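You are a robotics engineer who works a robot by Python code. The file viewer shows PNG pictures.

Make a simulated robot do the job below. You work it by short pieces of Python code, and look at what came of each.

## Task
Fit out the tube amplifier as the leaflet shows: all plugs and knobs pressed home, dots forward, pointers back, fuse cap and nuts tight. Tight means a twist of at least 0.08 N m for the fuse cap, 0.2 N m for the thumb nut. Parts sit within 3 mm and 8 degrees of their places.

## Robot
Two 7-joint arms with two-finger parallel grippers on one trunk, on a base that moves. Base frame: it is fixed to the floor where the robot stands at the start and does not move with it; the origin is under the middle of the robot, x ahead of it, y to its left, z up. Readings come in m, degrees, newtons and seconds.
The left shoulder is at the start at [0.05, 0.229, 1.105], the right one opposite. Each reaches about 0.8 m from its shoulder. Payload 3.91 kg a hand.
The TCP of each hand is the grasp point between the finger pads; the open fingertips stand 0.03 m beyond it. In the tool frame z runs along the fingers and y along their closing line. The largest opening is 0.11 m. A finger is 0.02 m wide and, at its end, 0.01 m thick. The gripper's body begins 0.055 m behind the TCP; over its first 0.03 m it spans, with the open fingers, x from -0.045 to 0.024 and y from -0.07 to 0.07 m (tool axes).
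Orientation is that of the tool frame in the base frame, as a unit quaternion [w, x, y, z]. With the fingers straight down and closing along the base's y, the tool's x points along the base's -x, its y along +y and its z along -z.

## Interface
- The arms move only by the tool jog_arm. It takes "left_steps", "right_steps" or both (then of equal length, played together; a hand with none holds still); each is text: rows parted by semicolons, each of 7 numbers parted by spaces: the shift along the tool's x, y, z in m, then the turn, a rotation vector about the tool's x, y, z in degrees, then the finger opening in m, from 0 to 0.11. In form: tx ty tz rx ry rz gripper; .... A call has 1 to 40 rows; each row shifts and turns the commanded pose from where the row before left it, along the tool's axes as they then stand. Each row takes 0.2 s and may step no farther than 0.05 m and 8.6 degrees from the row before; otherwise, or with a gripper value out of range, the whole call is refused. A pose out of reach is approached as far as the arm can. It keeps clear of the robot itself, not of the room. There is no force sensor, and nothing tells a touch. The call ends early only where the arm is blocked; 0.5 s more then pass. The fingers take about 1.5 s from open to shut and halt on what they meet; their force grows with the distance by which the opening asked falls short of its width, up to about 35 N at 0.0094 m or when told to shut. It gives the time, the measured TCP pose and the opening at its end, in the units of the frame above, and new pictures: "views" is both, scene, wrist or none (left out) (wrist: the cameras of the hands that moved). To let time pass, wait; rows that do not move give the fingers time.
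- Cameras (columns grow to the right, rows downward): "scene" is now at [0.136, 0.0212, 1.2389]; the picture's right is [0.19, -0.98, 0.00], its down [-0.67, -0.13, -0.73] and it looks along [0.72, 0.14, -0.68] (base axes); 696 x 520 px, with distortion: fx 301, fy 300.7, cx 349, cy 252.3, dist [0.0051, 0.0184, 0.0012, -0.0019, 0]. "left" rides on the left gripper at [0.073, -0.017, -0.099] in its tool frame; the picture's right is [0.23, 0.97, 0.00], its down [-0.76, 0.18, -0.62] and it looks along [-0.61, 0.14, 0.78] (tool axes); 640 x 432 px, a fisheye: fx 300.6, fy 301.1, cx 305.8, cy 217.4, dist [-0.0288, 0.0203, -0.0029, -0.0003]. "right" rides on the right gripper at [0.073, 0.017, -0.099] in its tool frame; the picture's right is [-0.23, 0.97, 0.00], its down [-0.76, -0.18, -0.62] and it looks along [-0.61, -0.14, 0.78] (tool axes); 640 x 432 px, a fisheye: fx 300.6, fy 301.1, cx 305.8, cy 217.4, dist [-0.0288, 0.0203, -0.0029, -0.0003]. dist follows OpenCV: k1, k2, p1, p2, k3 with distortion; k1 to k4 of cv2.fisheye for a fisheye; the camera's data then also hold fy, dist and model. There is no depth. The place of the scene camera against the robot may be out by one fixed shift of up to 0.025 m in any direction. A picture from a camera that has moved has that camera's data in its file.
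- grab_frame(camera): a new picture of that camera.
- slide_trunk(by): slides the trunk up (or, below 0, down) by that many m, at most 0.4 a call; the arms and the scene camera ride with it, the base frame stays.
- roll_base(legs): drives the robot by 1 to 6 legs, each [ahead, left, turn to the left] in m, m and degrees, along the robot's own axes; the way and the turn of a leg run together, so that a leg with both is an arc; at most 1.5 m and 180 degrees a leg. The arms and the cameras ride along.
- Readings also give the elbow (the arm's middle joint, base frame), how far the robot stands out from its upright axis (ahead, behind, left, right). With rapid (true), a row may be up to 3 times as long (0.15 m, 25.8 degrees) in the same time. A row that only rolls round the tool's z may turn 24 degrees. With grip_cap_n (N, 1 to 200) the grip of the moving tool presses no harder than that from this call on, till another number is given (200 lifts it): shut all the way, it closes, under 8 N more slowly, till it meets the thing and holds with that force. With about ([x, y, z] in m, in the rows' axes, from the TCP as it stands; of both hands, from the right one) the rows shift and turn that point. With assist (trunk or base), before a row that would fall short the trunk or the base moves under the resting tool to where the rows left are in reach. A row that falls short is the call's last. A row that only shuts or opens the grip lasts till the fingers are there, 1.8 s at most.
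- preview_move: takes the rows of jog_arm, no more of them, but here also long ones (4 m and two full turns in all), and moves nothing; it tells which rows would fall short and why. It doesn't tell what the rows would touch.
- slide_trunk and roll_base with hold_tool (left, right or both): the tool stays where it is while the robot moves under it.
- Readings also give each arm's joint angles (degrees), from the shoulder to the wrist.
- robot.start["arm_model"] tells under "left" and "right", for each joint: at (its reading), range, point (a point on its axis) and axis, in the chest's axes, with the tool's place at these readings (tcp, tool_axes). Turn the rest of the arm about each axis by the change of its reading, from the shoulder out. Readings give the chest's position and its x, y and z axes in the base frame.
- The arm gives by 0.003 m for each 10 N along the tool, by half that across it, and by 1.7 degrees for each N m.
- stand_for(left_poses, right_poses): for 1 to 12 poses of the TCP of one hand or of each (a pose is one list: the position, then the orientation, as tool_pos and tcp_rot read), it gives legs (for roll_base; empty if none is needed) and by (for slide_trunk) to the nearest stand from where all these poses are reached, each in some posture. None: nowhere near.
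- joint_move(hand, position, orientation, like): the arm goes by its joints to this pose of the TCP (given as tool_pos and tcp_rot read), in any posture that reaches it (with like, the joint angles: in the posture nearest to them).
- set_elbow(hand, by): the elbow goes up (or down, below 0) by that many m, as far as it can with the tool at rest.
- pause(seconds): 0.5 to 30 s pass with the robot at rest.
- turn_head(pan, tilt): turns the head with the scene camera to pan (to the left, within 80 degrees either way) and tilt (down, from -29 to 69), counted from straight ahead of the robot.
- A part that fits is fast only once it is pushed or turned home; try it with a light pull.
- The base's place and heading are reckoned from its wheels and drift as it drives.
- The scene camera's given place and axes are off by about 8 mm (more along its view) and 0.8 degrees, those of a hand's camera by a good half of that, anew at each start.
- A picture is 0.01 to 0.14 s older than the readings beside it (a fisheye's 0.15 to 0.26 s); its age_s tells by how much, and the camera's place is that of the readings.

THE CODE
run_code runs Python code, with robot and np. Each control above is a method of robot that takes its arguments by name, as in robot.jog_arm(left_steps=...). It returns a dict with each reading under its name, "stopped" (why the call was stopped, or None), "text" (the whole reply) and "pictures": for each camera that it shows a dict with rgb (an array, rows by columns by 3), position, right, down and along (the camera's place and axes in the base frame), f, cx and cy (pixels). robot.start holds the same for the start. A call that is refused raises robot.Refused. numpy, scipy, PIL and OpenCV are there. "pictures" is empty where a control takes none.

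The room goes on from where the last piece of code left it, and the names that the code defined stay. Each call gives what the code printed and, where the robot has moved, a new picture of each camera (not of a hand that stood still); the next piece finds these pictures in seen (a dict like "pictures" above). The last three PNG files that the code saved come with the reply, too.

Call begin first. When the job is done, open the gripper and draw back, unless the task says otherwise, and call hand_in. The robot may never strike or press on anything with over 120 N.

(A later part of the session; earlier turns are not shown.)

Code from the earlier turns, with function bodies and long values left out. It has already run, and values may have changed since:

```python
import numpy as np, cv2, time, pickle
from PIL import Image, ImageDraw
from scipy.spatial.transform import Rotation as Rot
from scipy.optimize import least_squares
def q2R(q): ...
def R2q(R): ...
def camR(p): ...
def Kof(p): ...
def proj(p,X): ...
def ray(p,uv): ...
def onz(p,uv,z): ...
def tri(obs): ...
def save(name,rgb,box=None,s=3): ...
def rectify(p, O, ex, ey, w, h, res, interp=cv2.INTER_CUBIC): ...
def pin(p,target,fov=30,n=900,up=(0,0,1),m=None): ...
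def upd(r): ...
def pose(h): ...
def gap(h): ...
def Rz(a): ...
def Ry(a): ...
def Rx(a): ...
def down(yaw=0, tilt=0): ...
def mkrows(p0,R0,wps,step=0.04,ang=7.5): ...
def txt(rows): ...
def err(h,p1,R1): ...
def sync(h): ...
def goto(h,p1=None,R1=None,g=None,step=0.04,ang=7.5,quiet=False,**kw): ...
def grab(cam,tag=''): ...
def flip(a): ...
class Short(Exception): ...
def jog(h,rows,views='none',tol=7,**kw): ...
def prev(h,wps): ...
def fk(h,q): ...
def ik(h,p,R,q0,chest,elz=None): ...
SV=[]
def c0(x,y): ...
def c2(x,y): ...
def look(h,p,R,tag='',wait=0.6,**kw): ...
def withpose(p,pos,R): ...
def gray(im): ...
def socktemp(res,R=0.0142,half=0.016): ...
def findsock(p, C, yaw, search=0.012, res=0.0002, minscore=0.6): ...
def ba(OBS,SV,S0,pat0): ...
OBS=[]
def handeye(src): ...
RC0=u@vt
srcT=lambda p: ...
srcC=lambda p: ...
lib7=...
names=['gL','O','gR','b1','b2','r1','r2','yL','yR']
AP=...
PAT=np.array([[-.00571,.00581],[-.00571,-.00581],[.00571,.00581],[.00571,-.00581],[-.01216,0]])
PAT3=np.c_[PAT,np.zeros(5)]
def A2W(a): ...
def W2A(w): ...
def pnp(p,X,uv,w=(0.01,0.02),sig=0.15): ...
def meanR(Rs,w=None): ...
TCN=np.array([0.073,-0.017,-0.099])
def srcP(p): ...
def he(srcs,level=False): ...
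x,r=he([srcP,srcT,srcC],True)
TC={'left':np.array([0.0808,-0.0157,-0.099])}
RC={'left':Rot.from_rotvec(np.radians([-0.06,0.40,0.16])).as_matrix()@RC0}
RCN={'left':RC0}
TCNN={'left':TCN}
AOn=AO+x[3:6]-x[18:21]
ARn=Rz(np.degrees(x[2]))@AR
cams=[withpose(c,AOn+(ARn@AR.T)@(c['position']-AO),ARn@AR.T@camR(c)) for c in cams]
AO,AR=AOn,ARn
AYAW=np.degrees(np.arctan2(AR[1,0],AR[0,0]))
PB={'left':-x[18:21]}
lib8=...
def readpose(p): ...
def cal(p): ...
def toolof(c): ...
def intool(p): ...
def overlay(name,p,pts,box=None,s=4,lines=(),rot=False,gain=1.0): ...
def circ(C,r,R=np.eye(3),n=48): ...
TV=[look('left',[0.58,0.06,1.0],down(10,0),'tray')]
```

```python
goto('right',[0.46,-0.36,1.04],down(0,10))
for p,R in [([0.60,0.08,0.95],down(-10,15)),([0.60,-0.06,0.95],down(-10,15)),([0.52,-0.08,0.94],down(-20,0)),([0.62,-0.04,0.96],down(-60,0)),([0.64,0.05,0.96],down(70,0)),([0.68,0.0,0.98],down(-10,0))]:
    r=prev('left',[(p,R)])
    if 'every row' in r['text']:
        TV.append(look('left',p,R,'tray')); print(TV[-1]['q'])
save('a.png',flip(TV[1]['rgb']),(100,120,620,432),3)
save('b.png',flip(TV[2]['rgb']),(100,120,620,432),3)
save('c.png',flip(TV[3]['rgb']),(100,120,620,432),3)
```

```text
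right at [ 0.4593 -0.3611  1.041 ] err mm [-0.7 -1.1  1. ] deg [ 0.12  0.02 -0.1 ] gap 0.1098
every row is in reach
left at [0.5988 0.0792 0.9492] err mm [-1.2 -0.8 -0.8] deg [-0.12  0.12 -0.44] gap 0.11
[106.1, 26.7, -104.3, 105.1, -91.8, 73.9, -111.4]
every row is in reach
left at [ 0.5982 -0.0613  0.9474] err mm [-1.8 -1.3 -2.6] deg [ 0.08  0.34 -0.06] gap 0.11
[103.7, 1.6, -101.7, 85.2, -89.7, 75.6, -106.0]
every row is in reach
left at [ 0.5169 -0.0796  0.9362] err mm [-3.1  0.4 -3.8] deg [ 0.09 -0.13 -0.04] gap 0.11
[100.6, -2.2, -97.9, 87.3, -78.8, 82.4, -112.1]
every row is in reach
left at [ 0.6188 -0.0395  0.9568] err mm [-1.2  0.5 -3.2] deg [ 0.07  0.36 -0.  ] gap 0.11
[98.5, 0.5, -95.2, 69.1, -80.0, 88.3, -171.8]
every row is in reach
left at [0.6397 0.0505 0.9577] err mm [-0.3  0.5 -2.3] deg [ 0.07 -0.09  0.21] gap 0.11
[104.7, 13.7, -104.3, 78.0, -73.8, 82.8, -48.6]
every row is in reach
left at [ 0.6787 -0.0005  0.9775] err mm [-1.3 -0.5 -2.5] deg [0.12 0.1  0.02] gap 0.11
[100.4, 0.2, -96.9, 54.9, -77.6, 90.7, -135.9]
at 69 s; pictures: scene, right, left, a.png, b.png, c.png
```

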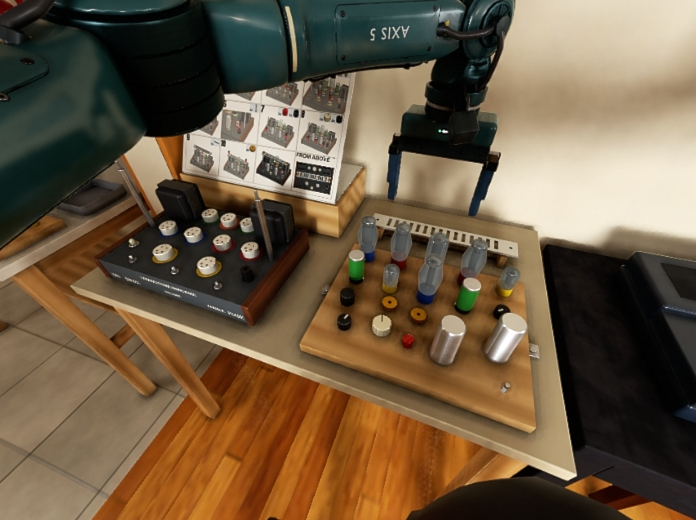

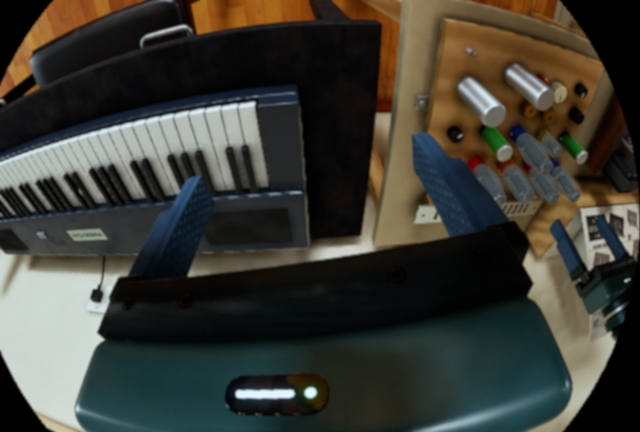

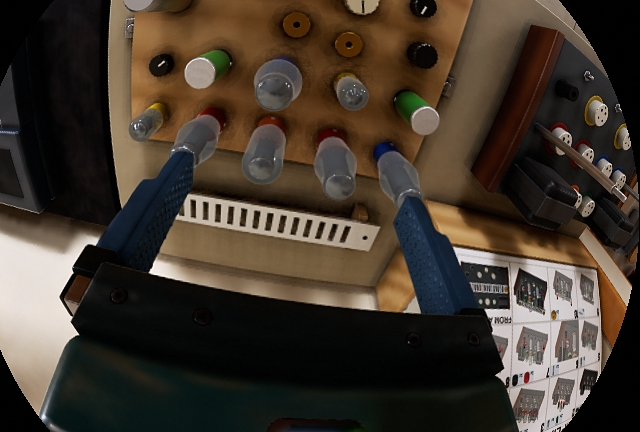

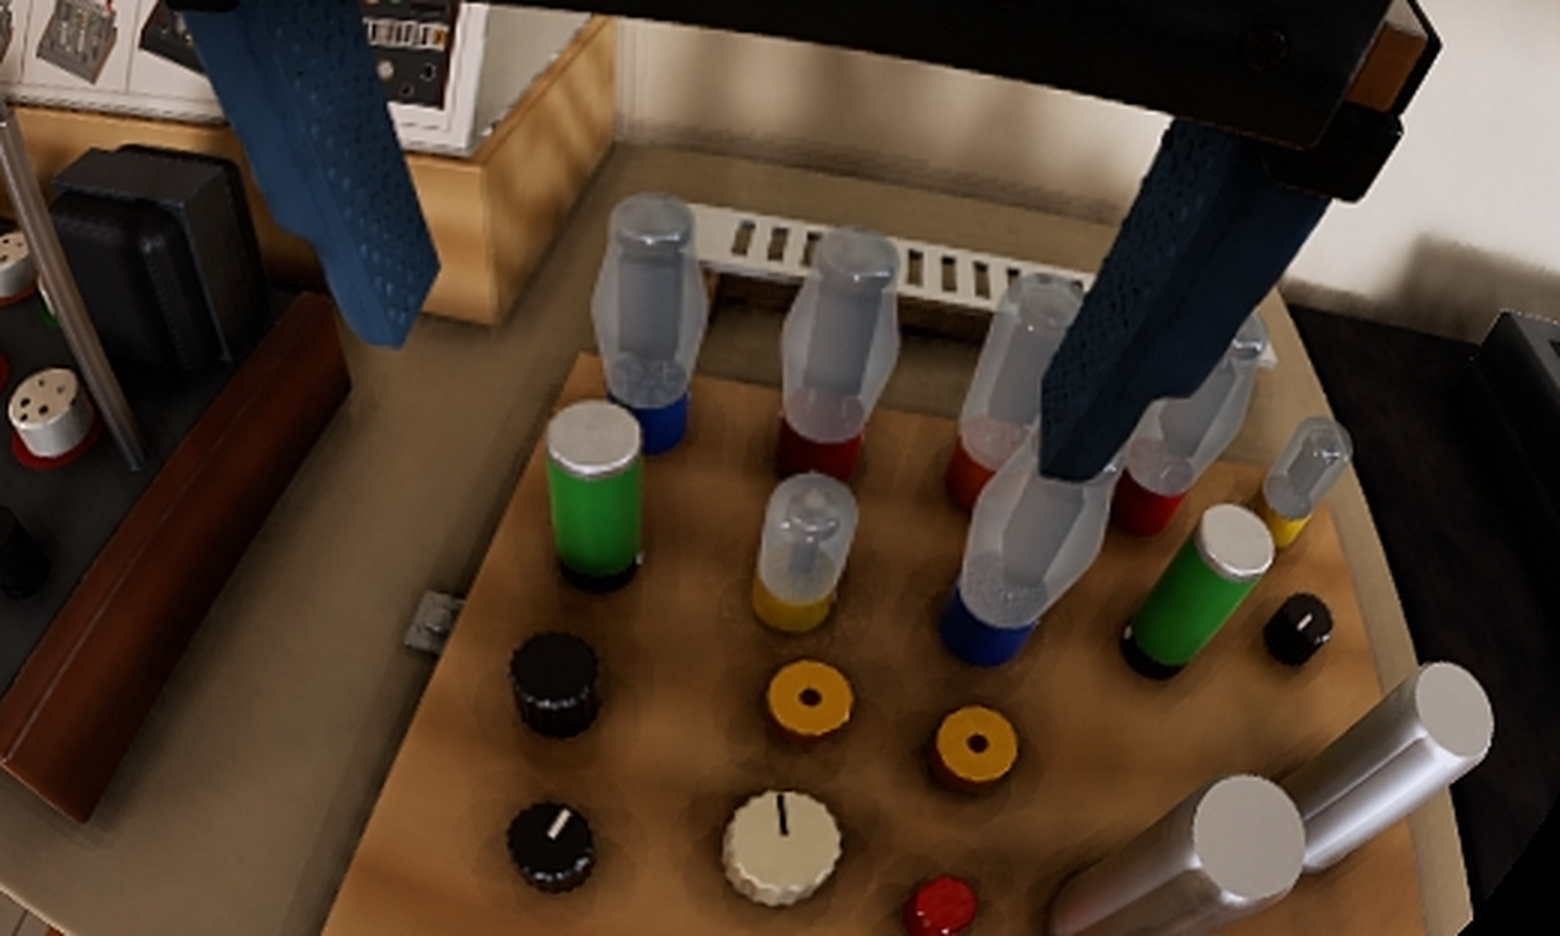

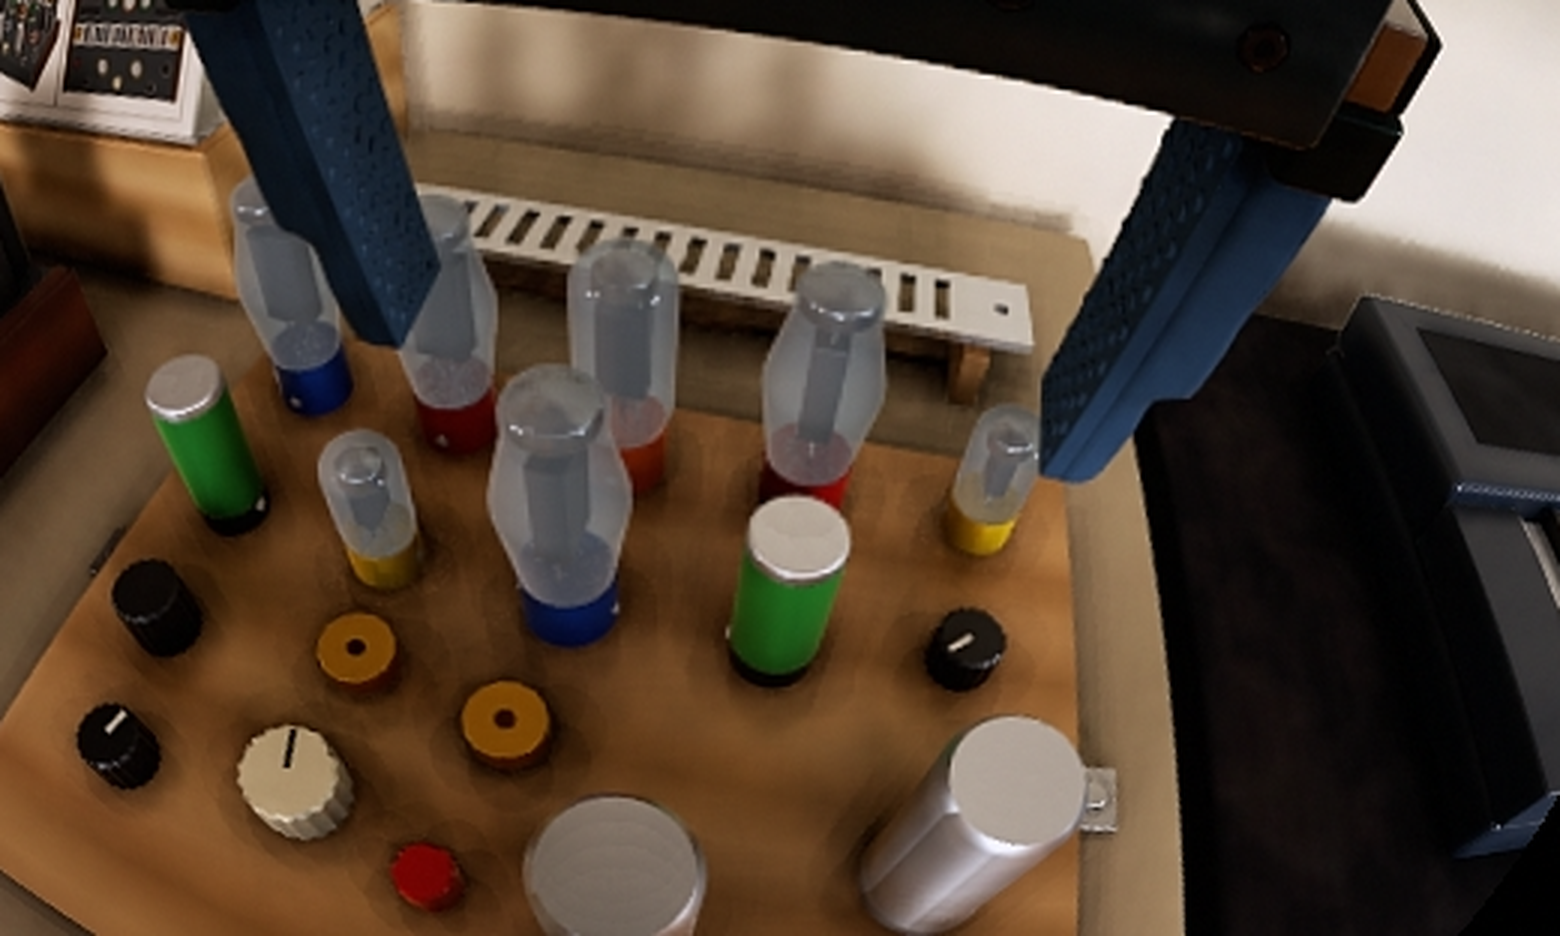

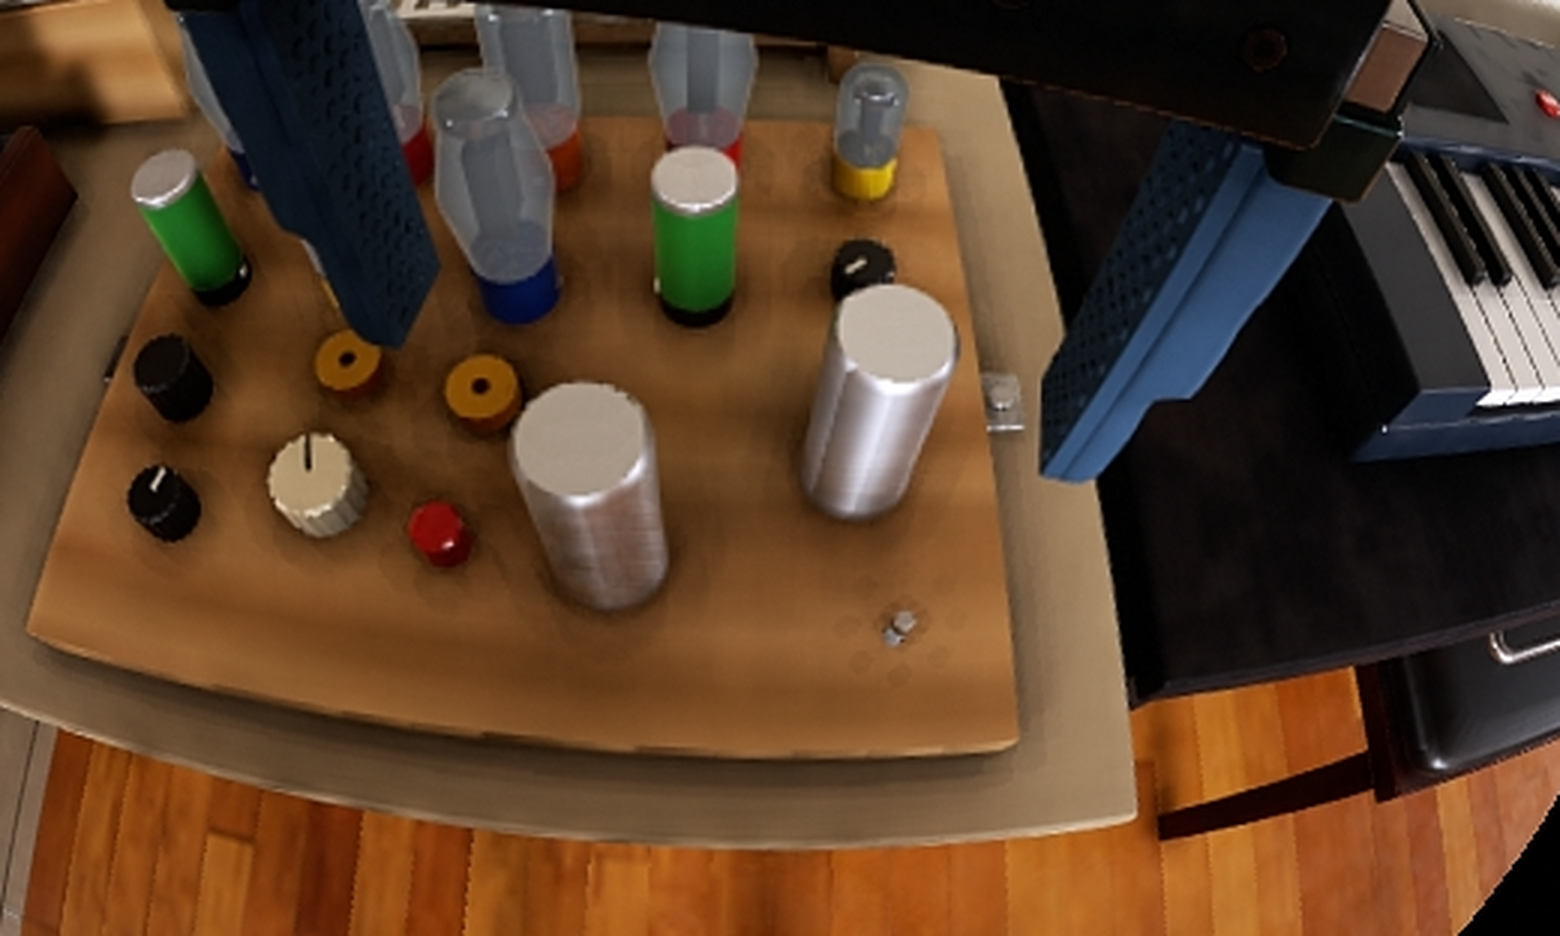

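```python
TVc=[cal(p) for p in TV]
fl=lambda X,Y:(639-(100+(X+.5)/3-.5),431-(120+(Y+.5)/3-.5))
D=dict(G1={0:(684,330),1:(594,437),2:(185,383),3:(165,178)},G2={0:(1185,583),1:(1236,538),2:(799,534),3:(694,177)},
N1={0:(800,581),1:(810,697),2:(356,648),3:(347,359)},N2={0:(914,665),1:(977,743),2:(505,719),3:(480,386)},
KC={0:(730,686),1:(782,836),2:(289,768),3:(309,470)},K1={0:(565,628),1:(549,838),2:(108,730),3:(157,490)},K2={0:(1255,673),1:(1306,615),2:(973,636),3:(864,263)},
FC={0:(612,500),1:(553,664),2:(148,589),3:(165,361)},J={0:(828,783),1:(946,903),2:(423,870),3:(435,525)},
S1={0:(1027,837),1:(1248,836),2:(615,873),3:(581,438)},S2={0:(1282,824),1:(1453,710),2:(1018,779),3:(896,331)},
B1={0:(782,158),1:(651,217),2:(255,195)},R1={0:(943,232),1:(858,255),2:(437,218)},O={1:(1045,298),2:(625,270)},R2={0:(1270,388),2:(842,290)},B2={2:(549,400),3:(472,98)},
Y1={0:(843,432),1:(812,500),2:(358,458)},Y2={0:(1345,515),1:(1325,438),2:(1013,428),3:(876,85)},
trayFL={0:(371,677),3:(27,632)},gh2={0:(1349,366),2:(1001,309)})
TP={}
for k,o in D.items():
    TP[k],e=tri([(TVc[i],fl(*v)) for i,v in o.items()]); print(k,TP[k],e)
ims=[rectify(p,[0.63,0.0,TP['trayFL'][2]],[0,-1,0],[-1,0,0],0.42,0.42,0.0006) for p in TVc[3:7]]
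Image.fromarray(np.vstack([np.hstack(ims[:2]),np.hstack(ims[2:])])).save('a.png')
print(onz(TVc[3],[fl(1017,742),fl(936,128),fl(893,637)],TP['trayFL'][2]))
```

```text
G1 [0.6753 0.1114 0.8249] [0.9, 1.0, 0.7, 0.7]
G2 [ 0.6414 -0.0894  0.8259] [0.8, 0.7, 0.3, 0.4]
N1 [0.6183 0.041  0.7749] [0.6, 0.6, 0.3, 0.1]
N2 [ 0.6017 -0.0101  0.775 ] [0.5, 0.5, 0.2, 0.1]
KC [0.5714 0.0497 0.7781] [1.1, 0.2, 0.7, 0.4]
K1 [0.5669 0.1128 0.7771] [0.6, 0.7, 0.9, 0.8]
K2 [ 0.6385 -0.153   0.7755] [1.5, 1.0, 1.0, 0.4]
FC [0.62   0.1182 0.7813] [0.7, 0.8, 0.4, 0.5]
J [0.55   0.0046 0.7762] [0.7, 0.6, 0.3, 0.2]
S1 [ 0.541  -0.0497  0.8416] [0.7, 0.5, 1.1, 0.4]
S2 [ 0.5621 -0.134   0.8418] [0.4, 0.4, 0.1, 0.4]
B1 [0.7341 0.0991 0.8645] [1.3, 0.5, 1.5]
R1 [0.7325 0.032  0.8571] [1.7, 0.4, 1.6]
O [ 0.7235 -0.0338  0.8506] [1.1, 1.2]
R2 [ 0.7091 -0.101   0.8583] [0.0, 0.0]
B2 [ 0.6575 -0.0209  0.8549] [0.0, 0.0]
Y1 [0.6639 0.0446 0.8144] [0.8, 1.0, 0.5]
Y2 [ 0.6979 -0.1678  0.8126] [0.4, 0.5, 0.9, 0.9]
trayFL [0.5166 0.1782 0.7587] [0.2, 0.2]
gh2 [ 0.8156 -0.1999  0.7731] [0.1, 0.1]
[[ 0.4587 -0.1674  0.7587]
 [ 0.7266 -0.2131  0.7587]
 [ 0.5015 -0.1353  0.7587]]
at 69 s; pictures: a.png
```

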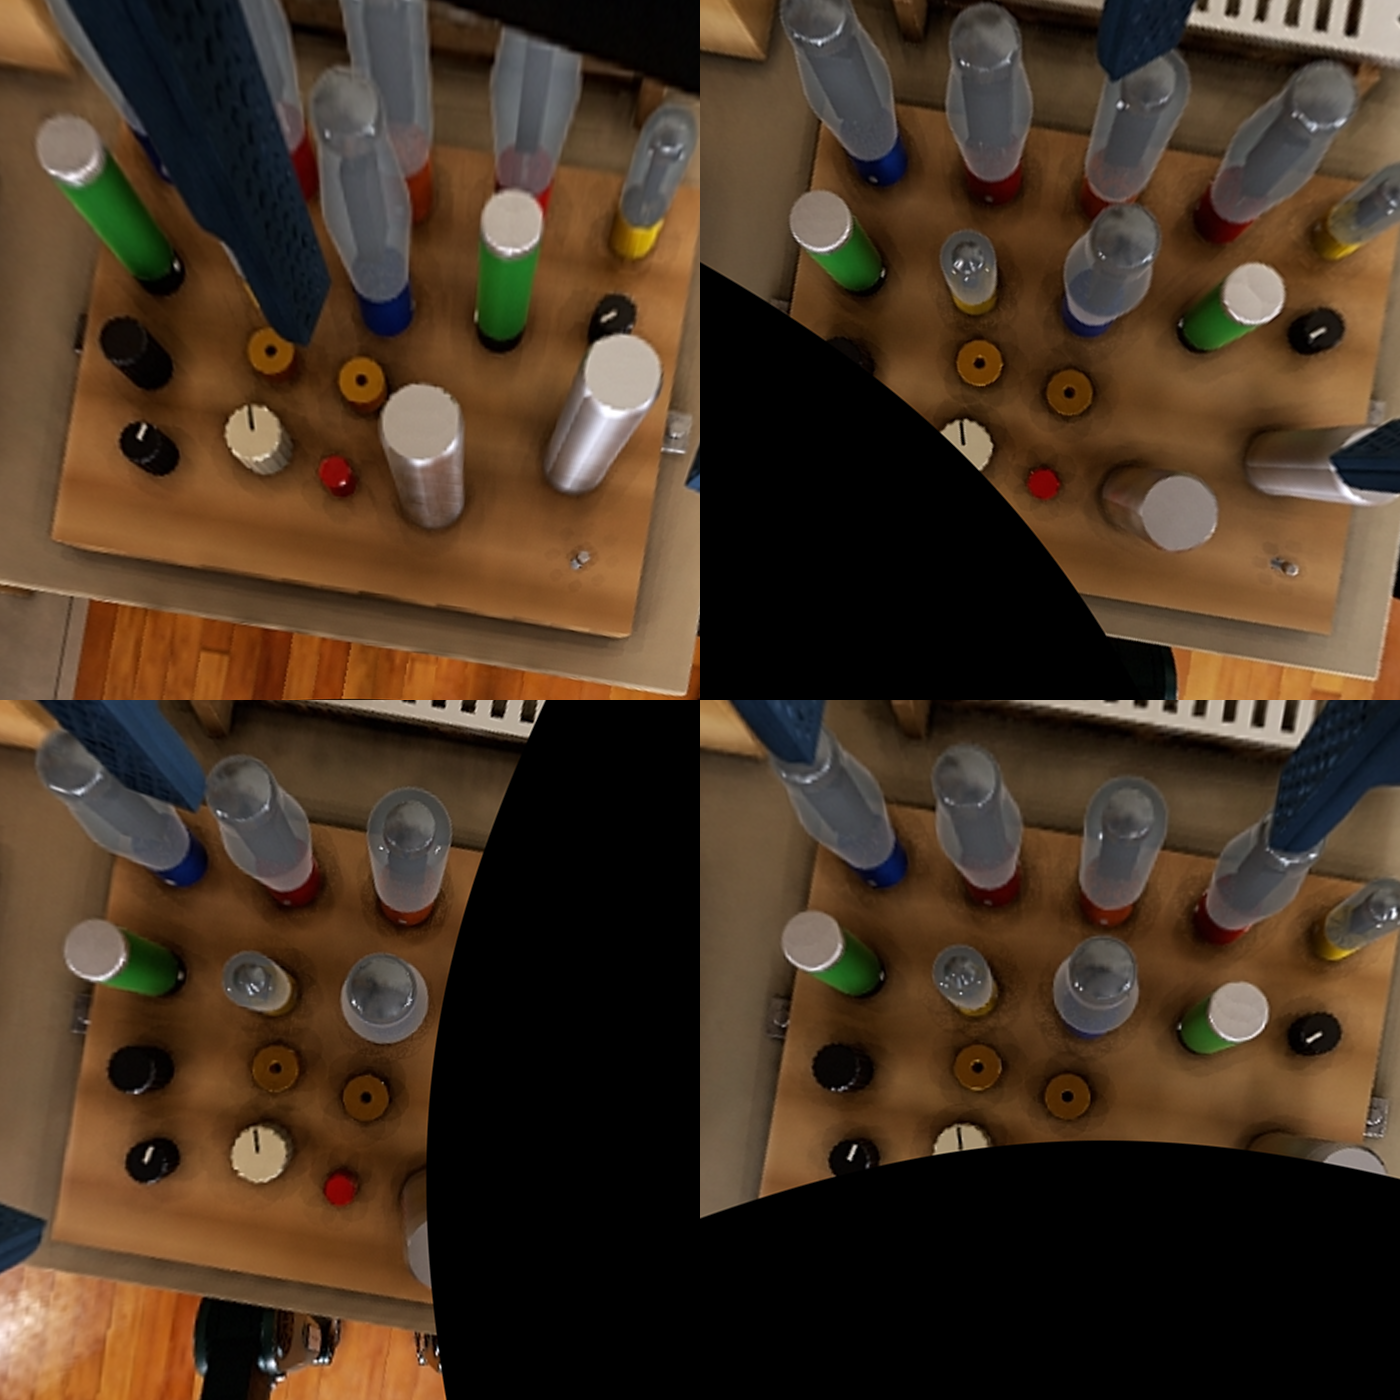

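```python
c2=lambda x,y:(120+(x+.5)/3.5-.5,(y+.5)/3.5-.5); c0=lambda x,y:(120+(x+.5)/3.5-.5,20+(y+.5)/3.5-.5)
D=dict(shM={11:c2(792,291),8:c2(988,292),4:c2(508,432)},shL={11:c2(1104,505),8:c2(856,549)},shR={11:c2(398,52),2:c2(932,190),4:c2(784,519)},
lamp={11:c2(1112,675),8:c2(703,598),4:c2(143,264)},fuse={11:c2(156,136),2:c2(876,40),4:c2(931,481)},
pLs={8:c2(432,970),2:c2(398,976),4:(88,39)},pRs={4:c2(1190,467),0:c0(12,217),15:(95,73)},pRt={4:c2(1222,497),15:(84,80)},
trR={4:c2(957,102),2:c2(394,107),0:c0(265,424)},trRb={4:c2(989,15),2:c2(301,100),0:c0(238,487)},trRo={4:c2(1194,215),0:c0(52,324)},
cornFL={11:c2(1275,553),8:c2(850,638),2:c2(724,806),4:c2(85,398)})
for k,o in D.items():
    X,e=tri([(cams[i],v) for i,v in o.items()]); print(k,(W2A(X)*1000).round(1),e)
eu,ev=AR[:,0],AR[:,1]
ims=[rectify(cams[i],A2W([-0.075,0,-0.015]),-ev,-eu,0.30,0.09,0.0002) for i in (11,14,4)]
Image.fromarray((255*(np.vstack(ims)/255.)**0.65).astype(np.uint8)).save('a.png')
```

```text
shM [-92.4   0.1  -5.4] [0.6, 1.6, 1.3]
shL [-95.9  94.6  -3. ] [0.3, 0.3]
shR [-95.7 -99.   -7.6] [0.5, 0.5, 0.5]
lamp [-60.3 135.6  -5.7] [0.3, 0.5, 0.7]
fuse [ -60.1 -136.3    7.3] [0.1, 0.1, 0.1]
pLs [ -0.3 149.5 118.7] [0.7, 1.0, 1.9]
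pRs [  -0.1 -147.6  120.1] [0.6, 0.9, 1.0]
pRt [  -0.7 -148.5  133.1] [1.0, 1.3]
trR [ 54.5 -81.8  57.3] [0.7, 0.4, 0.5]
trRb [ 78.5 -80.7  57.6] [1.5, 1.8, 1.3]
trRo [  56.1 -155.3   56.2] [0.1, 0.1]
cornFL [-118.3  160.7  -19. ] [0.3, 0.7, 1.3, 0.7]
at 69 s; pictures: a.png
```

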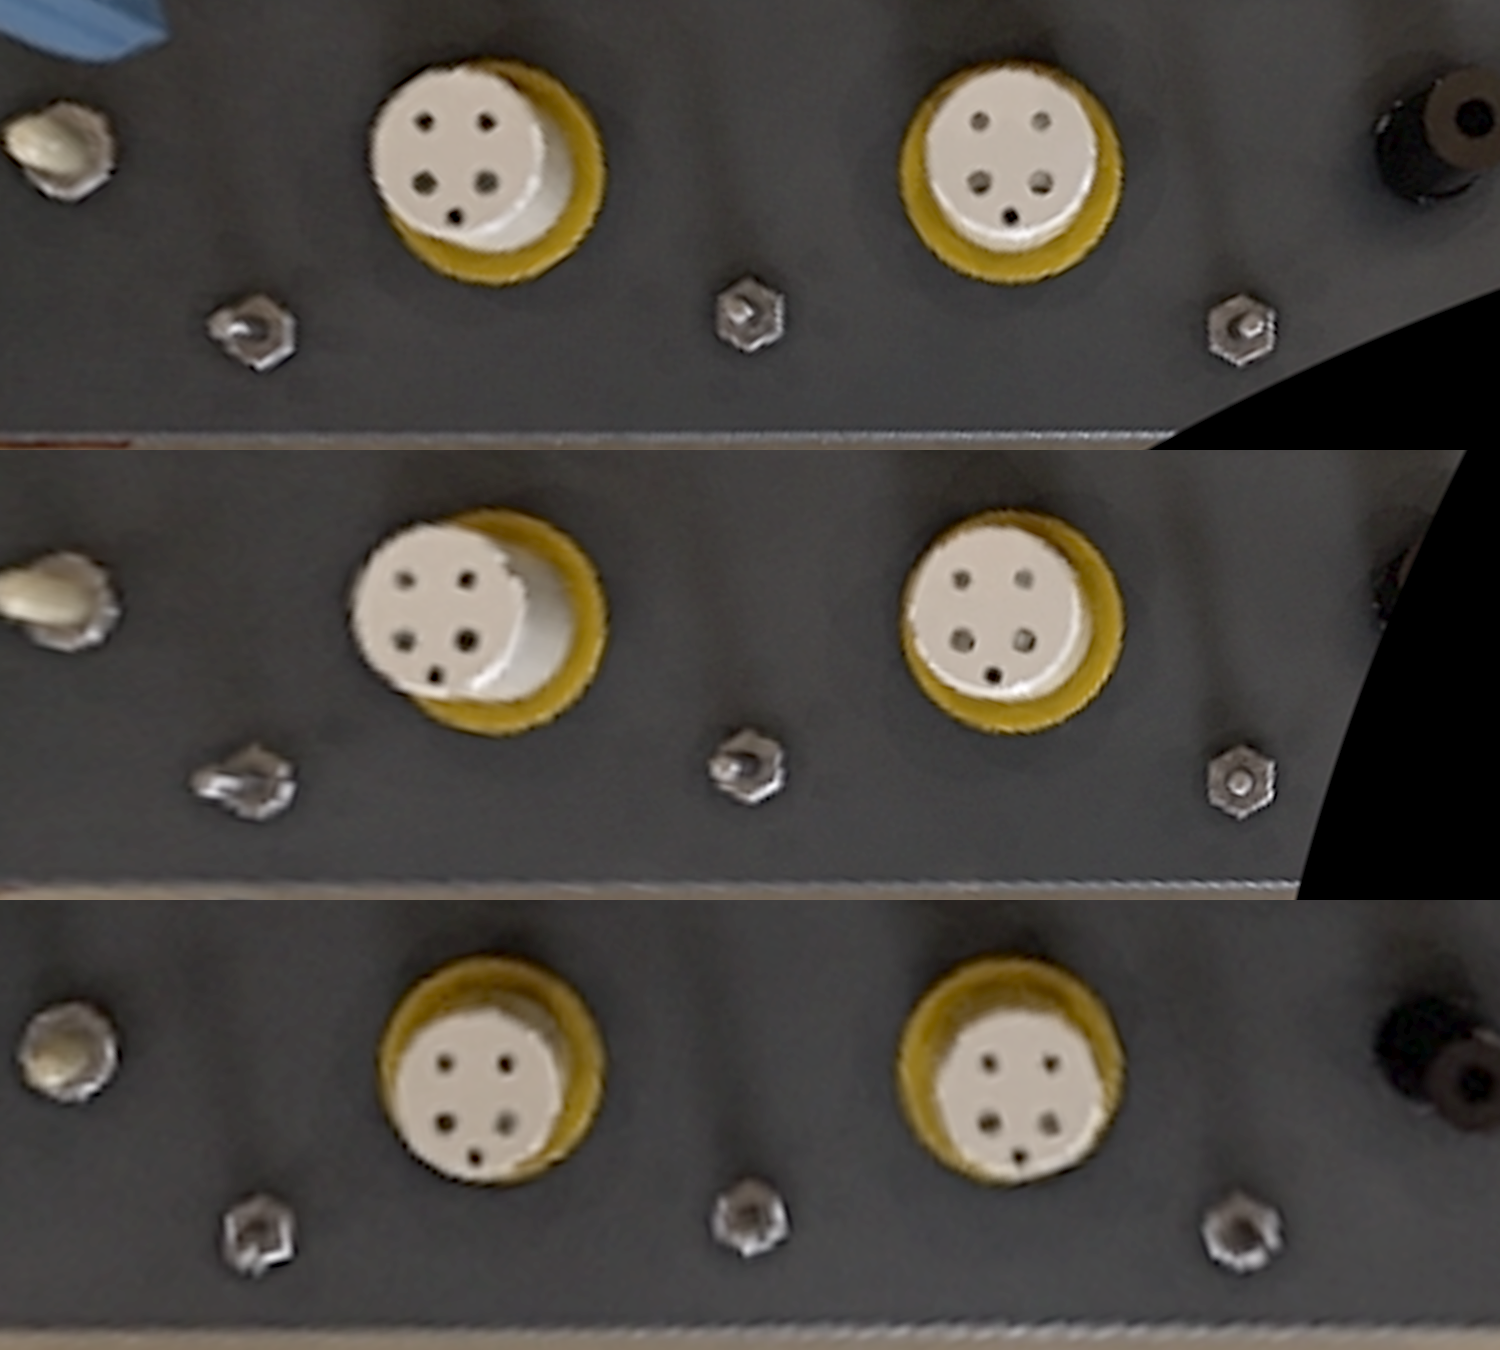

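```python
lib9=r'''
ZT=0.7587
def unwrap(p,C,r,z0,z1,R=np.eye(3),res=0.0002,mask=True):
    az=np.radians(np.arange(0,360,0.75)); z=np.arange(z1,z0,-res)
    A,Z=np.meshgrid(az,z); N=np.stack([np.cos(A),np.sin(A),0*A],-1).reshape(-1,3)
    X=np.asarray(C)+(N*r+np.c_[0*Z.ravel(),0*Z.ravel(),Z.ravel()])@R.T
    uv=proj(p,X).astype(np.float32).reshape(*A.shape,2)
    im=cv2.remap(p['rgb'],uv[...,0],uv[...,1],cv2.INTER_CUBIC)
    v=p['position']-X; vis=((v*(N@R.T)).sum(1)>0).reshape(A.shape)
    if mask: im[~vis]=im[~vis]//4
    return im
def sil(p,C,prof,R=np.eye(3)):
    # two side outlines of a body of revolution, prof = [(r,z)...]
    d=R.T@(p['position']-np.asarray(C)); a0=np.arctan2(d[1],d[0]); D=np.hypot(d[0],d[1]); out=[]
    for s in(1,-1):
        L=[]
        for r,z in prof:
            a=a0+s*np.arccos(min(1,r/D)); L.append([r*np.cos(a),r*np.sin(a),z])
        out.append(np.asarray(C)+np.array(L)@R.T)
    return out
def boxat(p,X,w,h=None):
    u=proj(p,X)[0]; h=h or w; return (int(u[0]-w/2),int(u[1]-h/2),int(u[0]-w/2)+w,int(u[1]-h/2)+h)
def tile(ims,n,name):
    ims=[np.asarray(i) for i in ims]; H=max(i.shape[0] for i in ims); W=max(i.shape[1] for i in ims)
    out=np.zeros((H*((len(ims)+n-1)//n),W*min(n,len(ims)),3),np.uint8)
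    for k,i in enumerate(ims): out[(k//n)*H:(k//n)*H+i.shape[0],(k%n)*W:(k%n)*W+i.shape[1]]=i
    Image.fromarray(out).save(name)
def gam(a,g=1.5): return (255*(np.asarray(a)/255.)**(1/g)).astype(np.uint8)
'''
open('lib9.py','w').write(lib9); exec(lib9)
ims=[]
for k,i,prof in [('G1',1,[(.0135,0),(.0135,.012),(.0145,.012),(.0145,.066)]),('G1',5,[(.0135,0),(.0135,.012),(.0145,.012),(.0145,.066)]),('G2',2,[(.0135,0),(.0135,.012),(.0145,.012),(.0145,.066)]),
    ('R1',1,[(.015,0),(.015,.022),(.021,.055),(.014,.085),(.014,.098)]),('O',2,[(.015,0),(.015,.022),(.019,.03),(.019,.09)]),('Y1',1,[(.0135,0),(.0135,.014),(.0135,.052)])]:
    C=np.r_[TP[k][:2],ZT]; p=TVc[i]
    ims.append(overlay(None,p,[],boxat(p,C+[0,0,prof[-1][1]/2],110),5,lines=[circ(C+[0,0,z],r) for r,z in prof],rot=True,gain=1.3))
tile(ims,3,'a.png')
ims=[]
for k in ['G1','G2','O','B1','B2','R1','R2','Y1','Y2']:
    ims+= [gam(unwrap(TVc[i],np.r_[TP[k][:2],ZT],0.0145,-0.002,0.02)) for i in (2,4,5)]
tile(ims,3,'b.png')
```

```text
at 69 s; pictures: a.png, b.png
```

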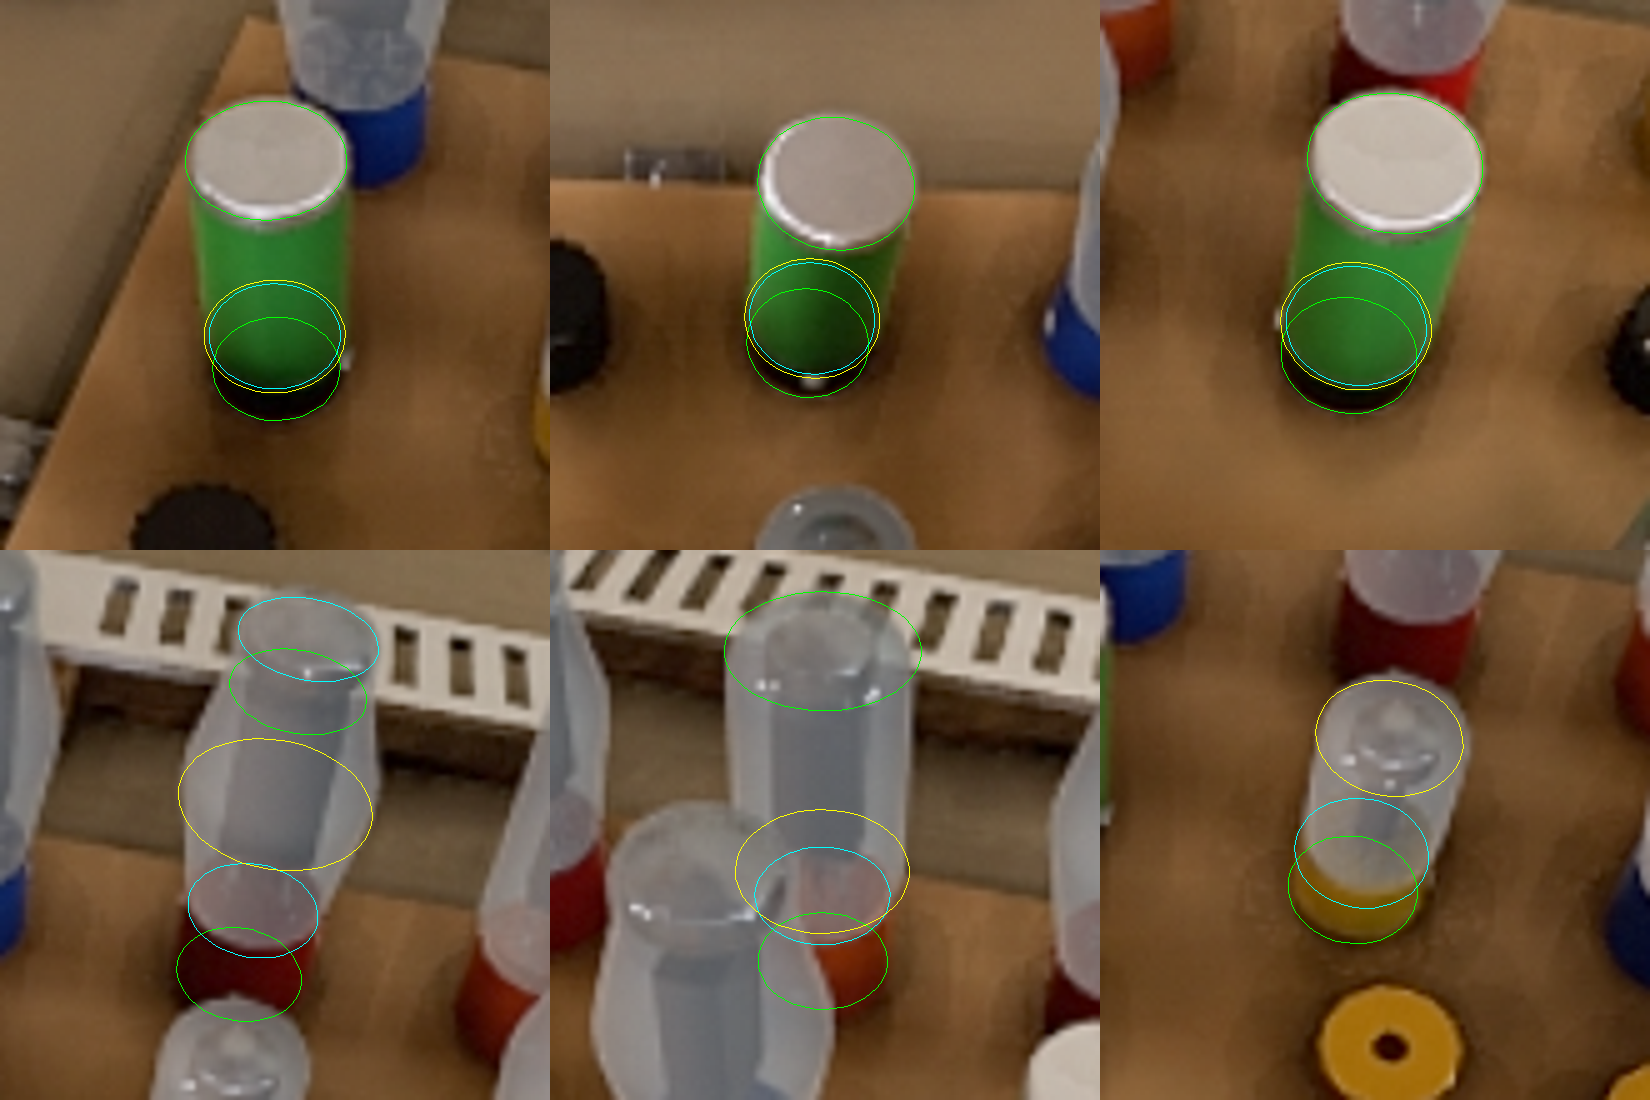

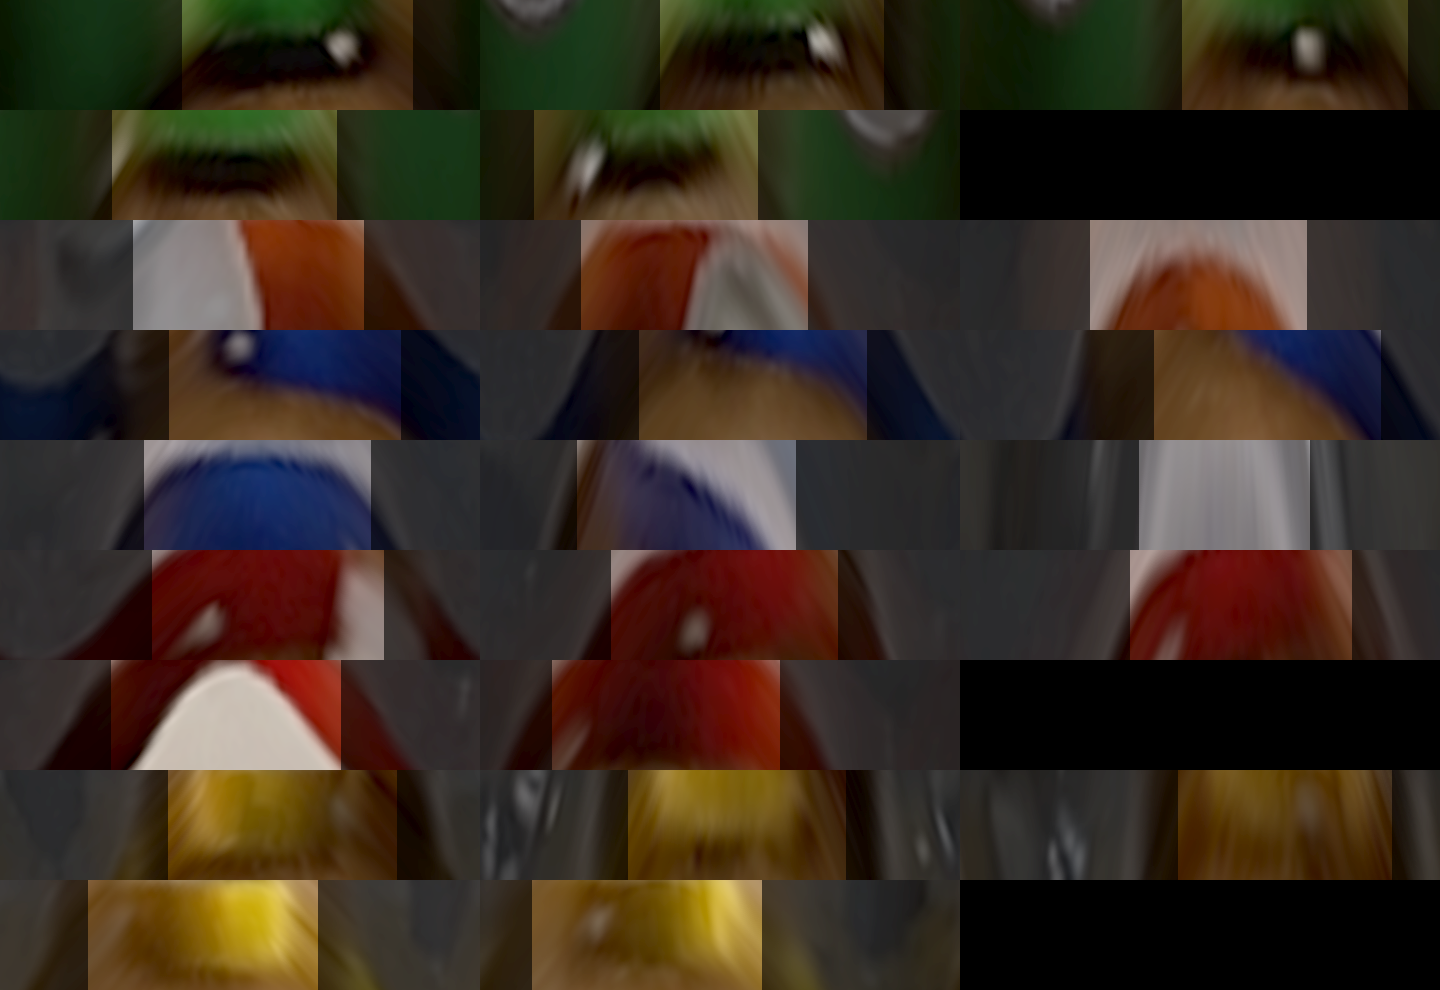

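```python
lib10=r'''
from scipy.ndimage import map_coordinates, gaussian_filter1d
def curves(p,C,R,spec):
    C=np.asarray(C,float); d=R.T@(p['position']-C); a0=np.arctan2(d[1],d[0]); D=np.hypot(d[0],d[1]); out=[]
    for s in spec:
        if s[0]=='c':   # arc: r,z,from,to (deg, counted from the camera's side)
            n=max(4,int(abs(s[4]-s[3])/8)); a=a0+np.radians(np.linspace(s[3],s[4],n))
            out.append(C+np.c_[s[1]*np.cos(a),s[1]*np.sin(a),0*a+s[2]]@R.T)
        elif s[0]=='s': # side outlines r0,z0,r1,z1[,sides]
            n=s[6] if len(s)>6 else 8
            for sg in (s[5] if len(s)>5 else (1,-1)):
                t=np.linspace(0,1,n); r=s[1]+(s[3]-s[1])*t; z=s[2]+(s[4]-s[2])*t; k=(s[3]-s[1])/(s[4]-s[2])
                a=a0+sg*np.arccos(np.clip((r+k*(d[2]-z))/D,-1,1))
                out.append(C+np.c_[r*np.cos(a),r*np.sin(a),z]@R.T)
    return out
def edgepts(p,Ls,k=3.0,minq=4):
    im=np.sqrt(p['rgb'].astype(np.float32)/255)*255 if 'sq' not in p else p['sq']
    U=[];N=[]
    for L in Ls:
        u=proj(p,L); t=np.gradient(u,axis=0); t/=np.linalg.norm(t,axis=1)[:,None]+1e-9; U.append(u); N.append(np.c_[t[:,1],-t[:,0]])
    U=np.vstack(U);N=np.vstack(N); s=np.arange(-k-1.5,k+1.51,0.125)
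    T=np.c_[-N[:,1],N[:,0]]; prof=0
    for o in(-0.8,0,0.8):
        P=U[:,None]+o*T[:,None]+s[None,:,None]*N[:,None]
        prof=prof+np.stack([map_coordinates(im[...,c],[P[...,1],P[...,0]],order=1) for c in range(3)],-1)/3
    g=np.linalg.norm(gaussian_filter1d(prof,5,axis=1,order=1),axis=-1)*8
    sc=g*np.exp(-0.5*(s/(k*0.9))**2); sc[:,np.abs(s)>k]=0
    ispk=np.zeros_like(g,bool); ispk[:,1:-1]=(g[:,1:-1]>=g[:,:-2])&(g[:,1:-1]>g[:,2:]); sc*=ispk
    j=sc.argmax(1); q=g[np.arange(len(j)),j]*(sc.max(1)>0)
    ok=(q>minq)&(U[:,0]>4)&(U[:,0]<p['rgb'].shape[1]-4)&(U[:,1]>4)&(U[:,1]<p['rgb'].shape[0]-4)
    return U+s[j][:,None]*N,N,ok*np.clip(q/15,0.3,1)
def efit(views,model,x0,sig0,ks=(3,2,1.5)):
    # model(p,x)->list of polylines
    x=np.array(x0,float); x0=x.copy(); sig0=np.asarray(sig0,float)
    for k in ks:
        E=[edgepts(p,model(p,x),k) for p in views]
        def f(y):
            return np.concatenate([((proj(p,np.vstack(model(p,y)))-e[0])*e[1]).sum(1)*e[2]/0.3 for p,e in zip(views,E)]+[(y-x0)/sig0])
        s=least_squares(f,x,loss='cauchy',x_scale=sig0); x=s.x
    r=s.fun[:-len(x)]; w=np.concatenate([e[2] for e in E])>0
    return x,dict(med=round(float(np.median(np.abs(r[w]))*0.3),2),n=int(w.sum()),sd=np.sqrt(np.diag(np.linalg.inv(s.jac.T@s.jac+np.diag(1e-3/sig0**2)))))
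def blob(p,uv,k=4,dark=False,ch='min'):
    im=p['rgb'].astype(np.float32); g=im.min(2) if ch=='min' else (im[...,ch] if isinstance(ch,int) else im.mean(2))
    if dark: g=255-g
    gs=cv2.GaussianBlur(g,(0,0),1.0)-cv2.GaussianBlur(g,(0,0),3.0); x,y=int(round(uv[0])),int(round(uv[1]))
    w=gs[y-k:y+k+1,x-k:x+k+1]; j=np.unravel_index(w.argmax(),w.shape); y+=j[0]-k; x+=j[1]-k
    w=gs[y-3:y+4,x-3:x+4]; w=np.clip(w-0.4*gs[y,x],0,None); Y,X=np.mgrid[-3:4,-3:4]
    return np.array([x+(w*X).sum()/w.sum(),y+(w*Y).sum()/w.sum()]),float(gs[y,x])
I3=np.eye(3)
'''
open('lib10.py','w').write(lib10); exec(lib10)
ims=[]
def mG(p,x): return curves(p,[x[0],x[1],ZT],I3,[('c',x[2],0,-70,70),('s',x[3],0.016,x[3],0.06),('c',x[3],x[4],110,250)])
for k,vs in (('G1',[0,1,2,3,4,5]),('G2',[0,1,2,3,4,6])):
    V=[TVc[i] for i in vs]; x,inf=efit(V,mG,[*TP[k][:2],.0135,.0145,.066],[.003,.003,.002,.002,.003]); print(k,x*1000,inf)
    ims+=[overlay(None,p,[],boxat(p,[x[0],x[1],ZT+.03],100),4,lines=mG(p,x),rot=True,gain=1.3) for p in V[1:5]]
    TP[k]=np.array([x[0],x[1],ZT+x[4]])
tile(ims,4,'a.png')
goto('left',[0.675,0.111,0.95],down(60,0),g=0.06)
p=look('left',[0.675,0.111,0.89],down(81,0),'G1',g=0.06); PG=[cal(p)]
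p=look('left',[0.675,0.111,0.89],down(131,0),'G1',g=0.06); PG.append(cal(p))
x,inf=efit(PG,mG,[*TP['G1'][:2],.0135,.0145,.066],[.003,.003,.002,.002,.003]); print(x*1000,inf)
tile([overlay(None,p,[],boxat(p,[x[0],x[1],ZT+.03],130),6,lines=mG(p,x),rot=True,gain=1.3) for p in PG],2,'b.png')
```

```text
G1 [675.3319 112.0042  13.0834  13.9296  67.6767] {'med': 0.31, 'n': 295, 'sd': array([0.0001, 0.0001, 0.0001, 0.0001, 0.0002])}
G2 [641.3336 -89.6362  13.2234  13.9463  67.7742] {'med': 0.25, 'n': 298, 'sd': array([0.0001, 0.0001, 0.0001, 0.0001, 0.0002])}
left at [0.6751 0.1106 0.9448] err mm [ 0.1 -0.4 -5.2] deg [ 0.11 -0.2   0.  ] gap 0.0604
left at [0.6753 0.1086 0.8872] err mm [ 0.3 -2.4 -2.8] deg [ 0.16 -0.01 -0.08] gap 0.0604
left at [0.6737 0.1104 0.888 ] err mm [-1.3 -0.6 -2. ] deg [ 0.16 -0.2  -0.18] gap 0.0604
[675.0309 111.0236  13.1212  13.9863  69.0892] {'med': 0.31, 'n': 100, 'sd': array([0.0001, 0.0001, 0.0001, 0.0001, 0.0003])}
at 76 s; pictures: scene, left, a.png, b.png
```

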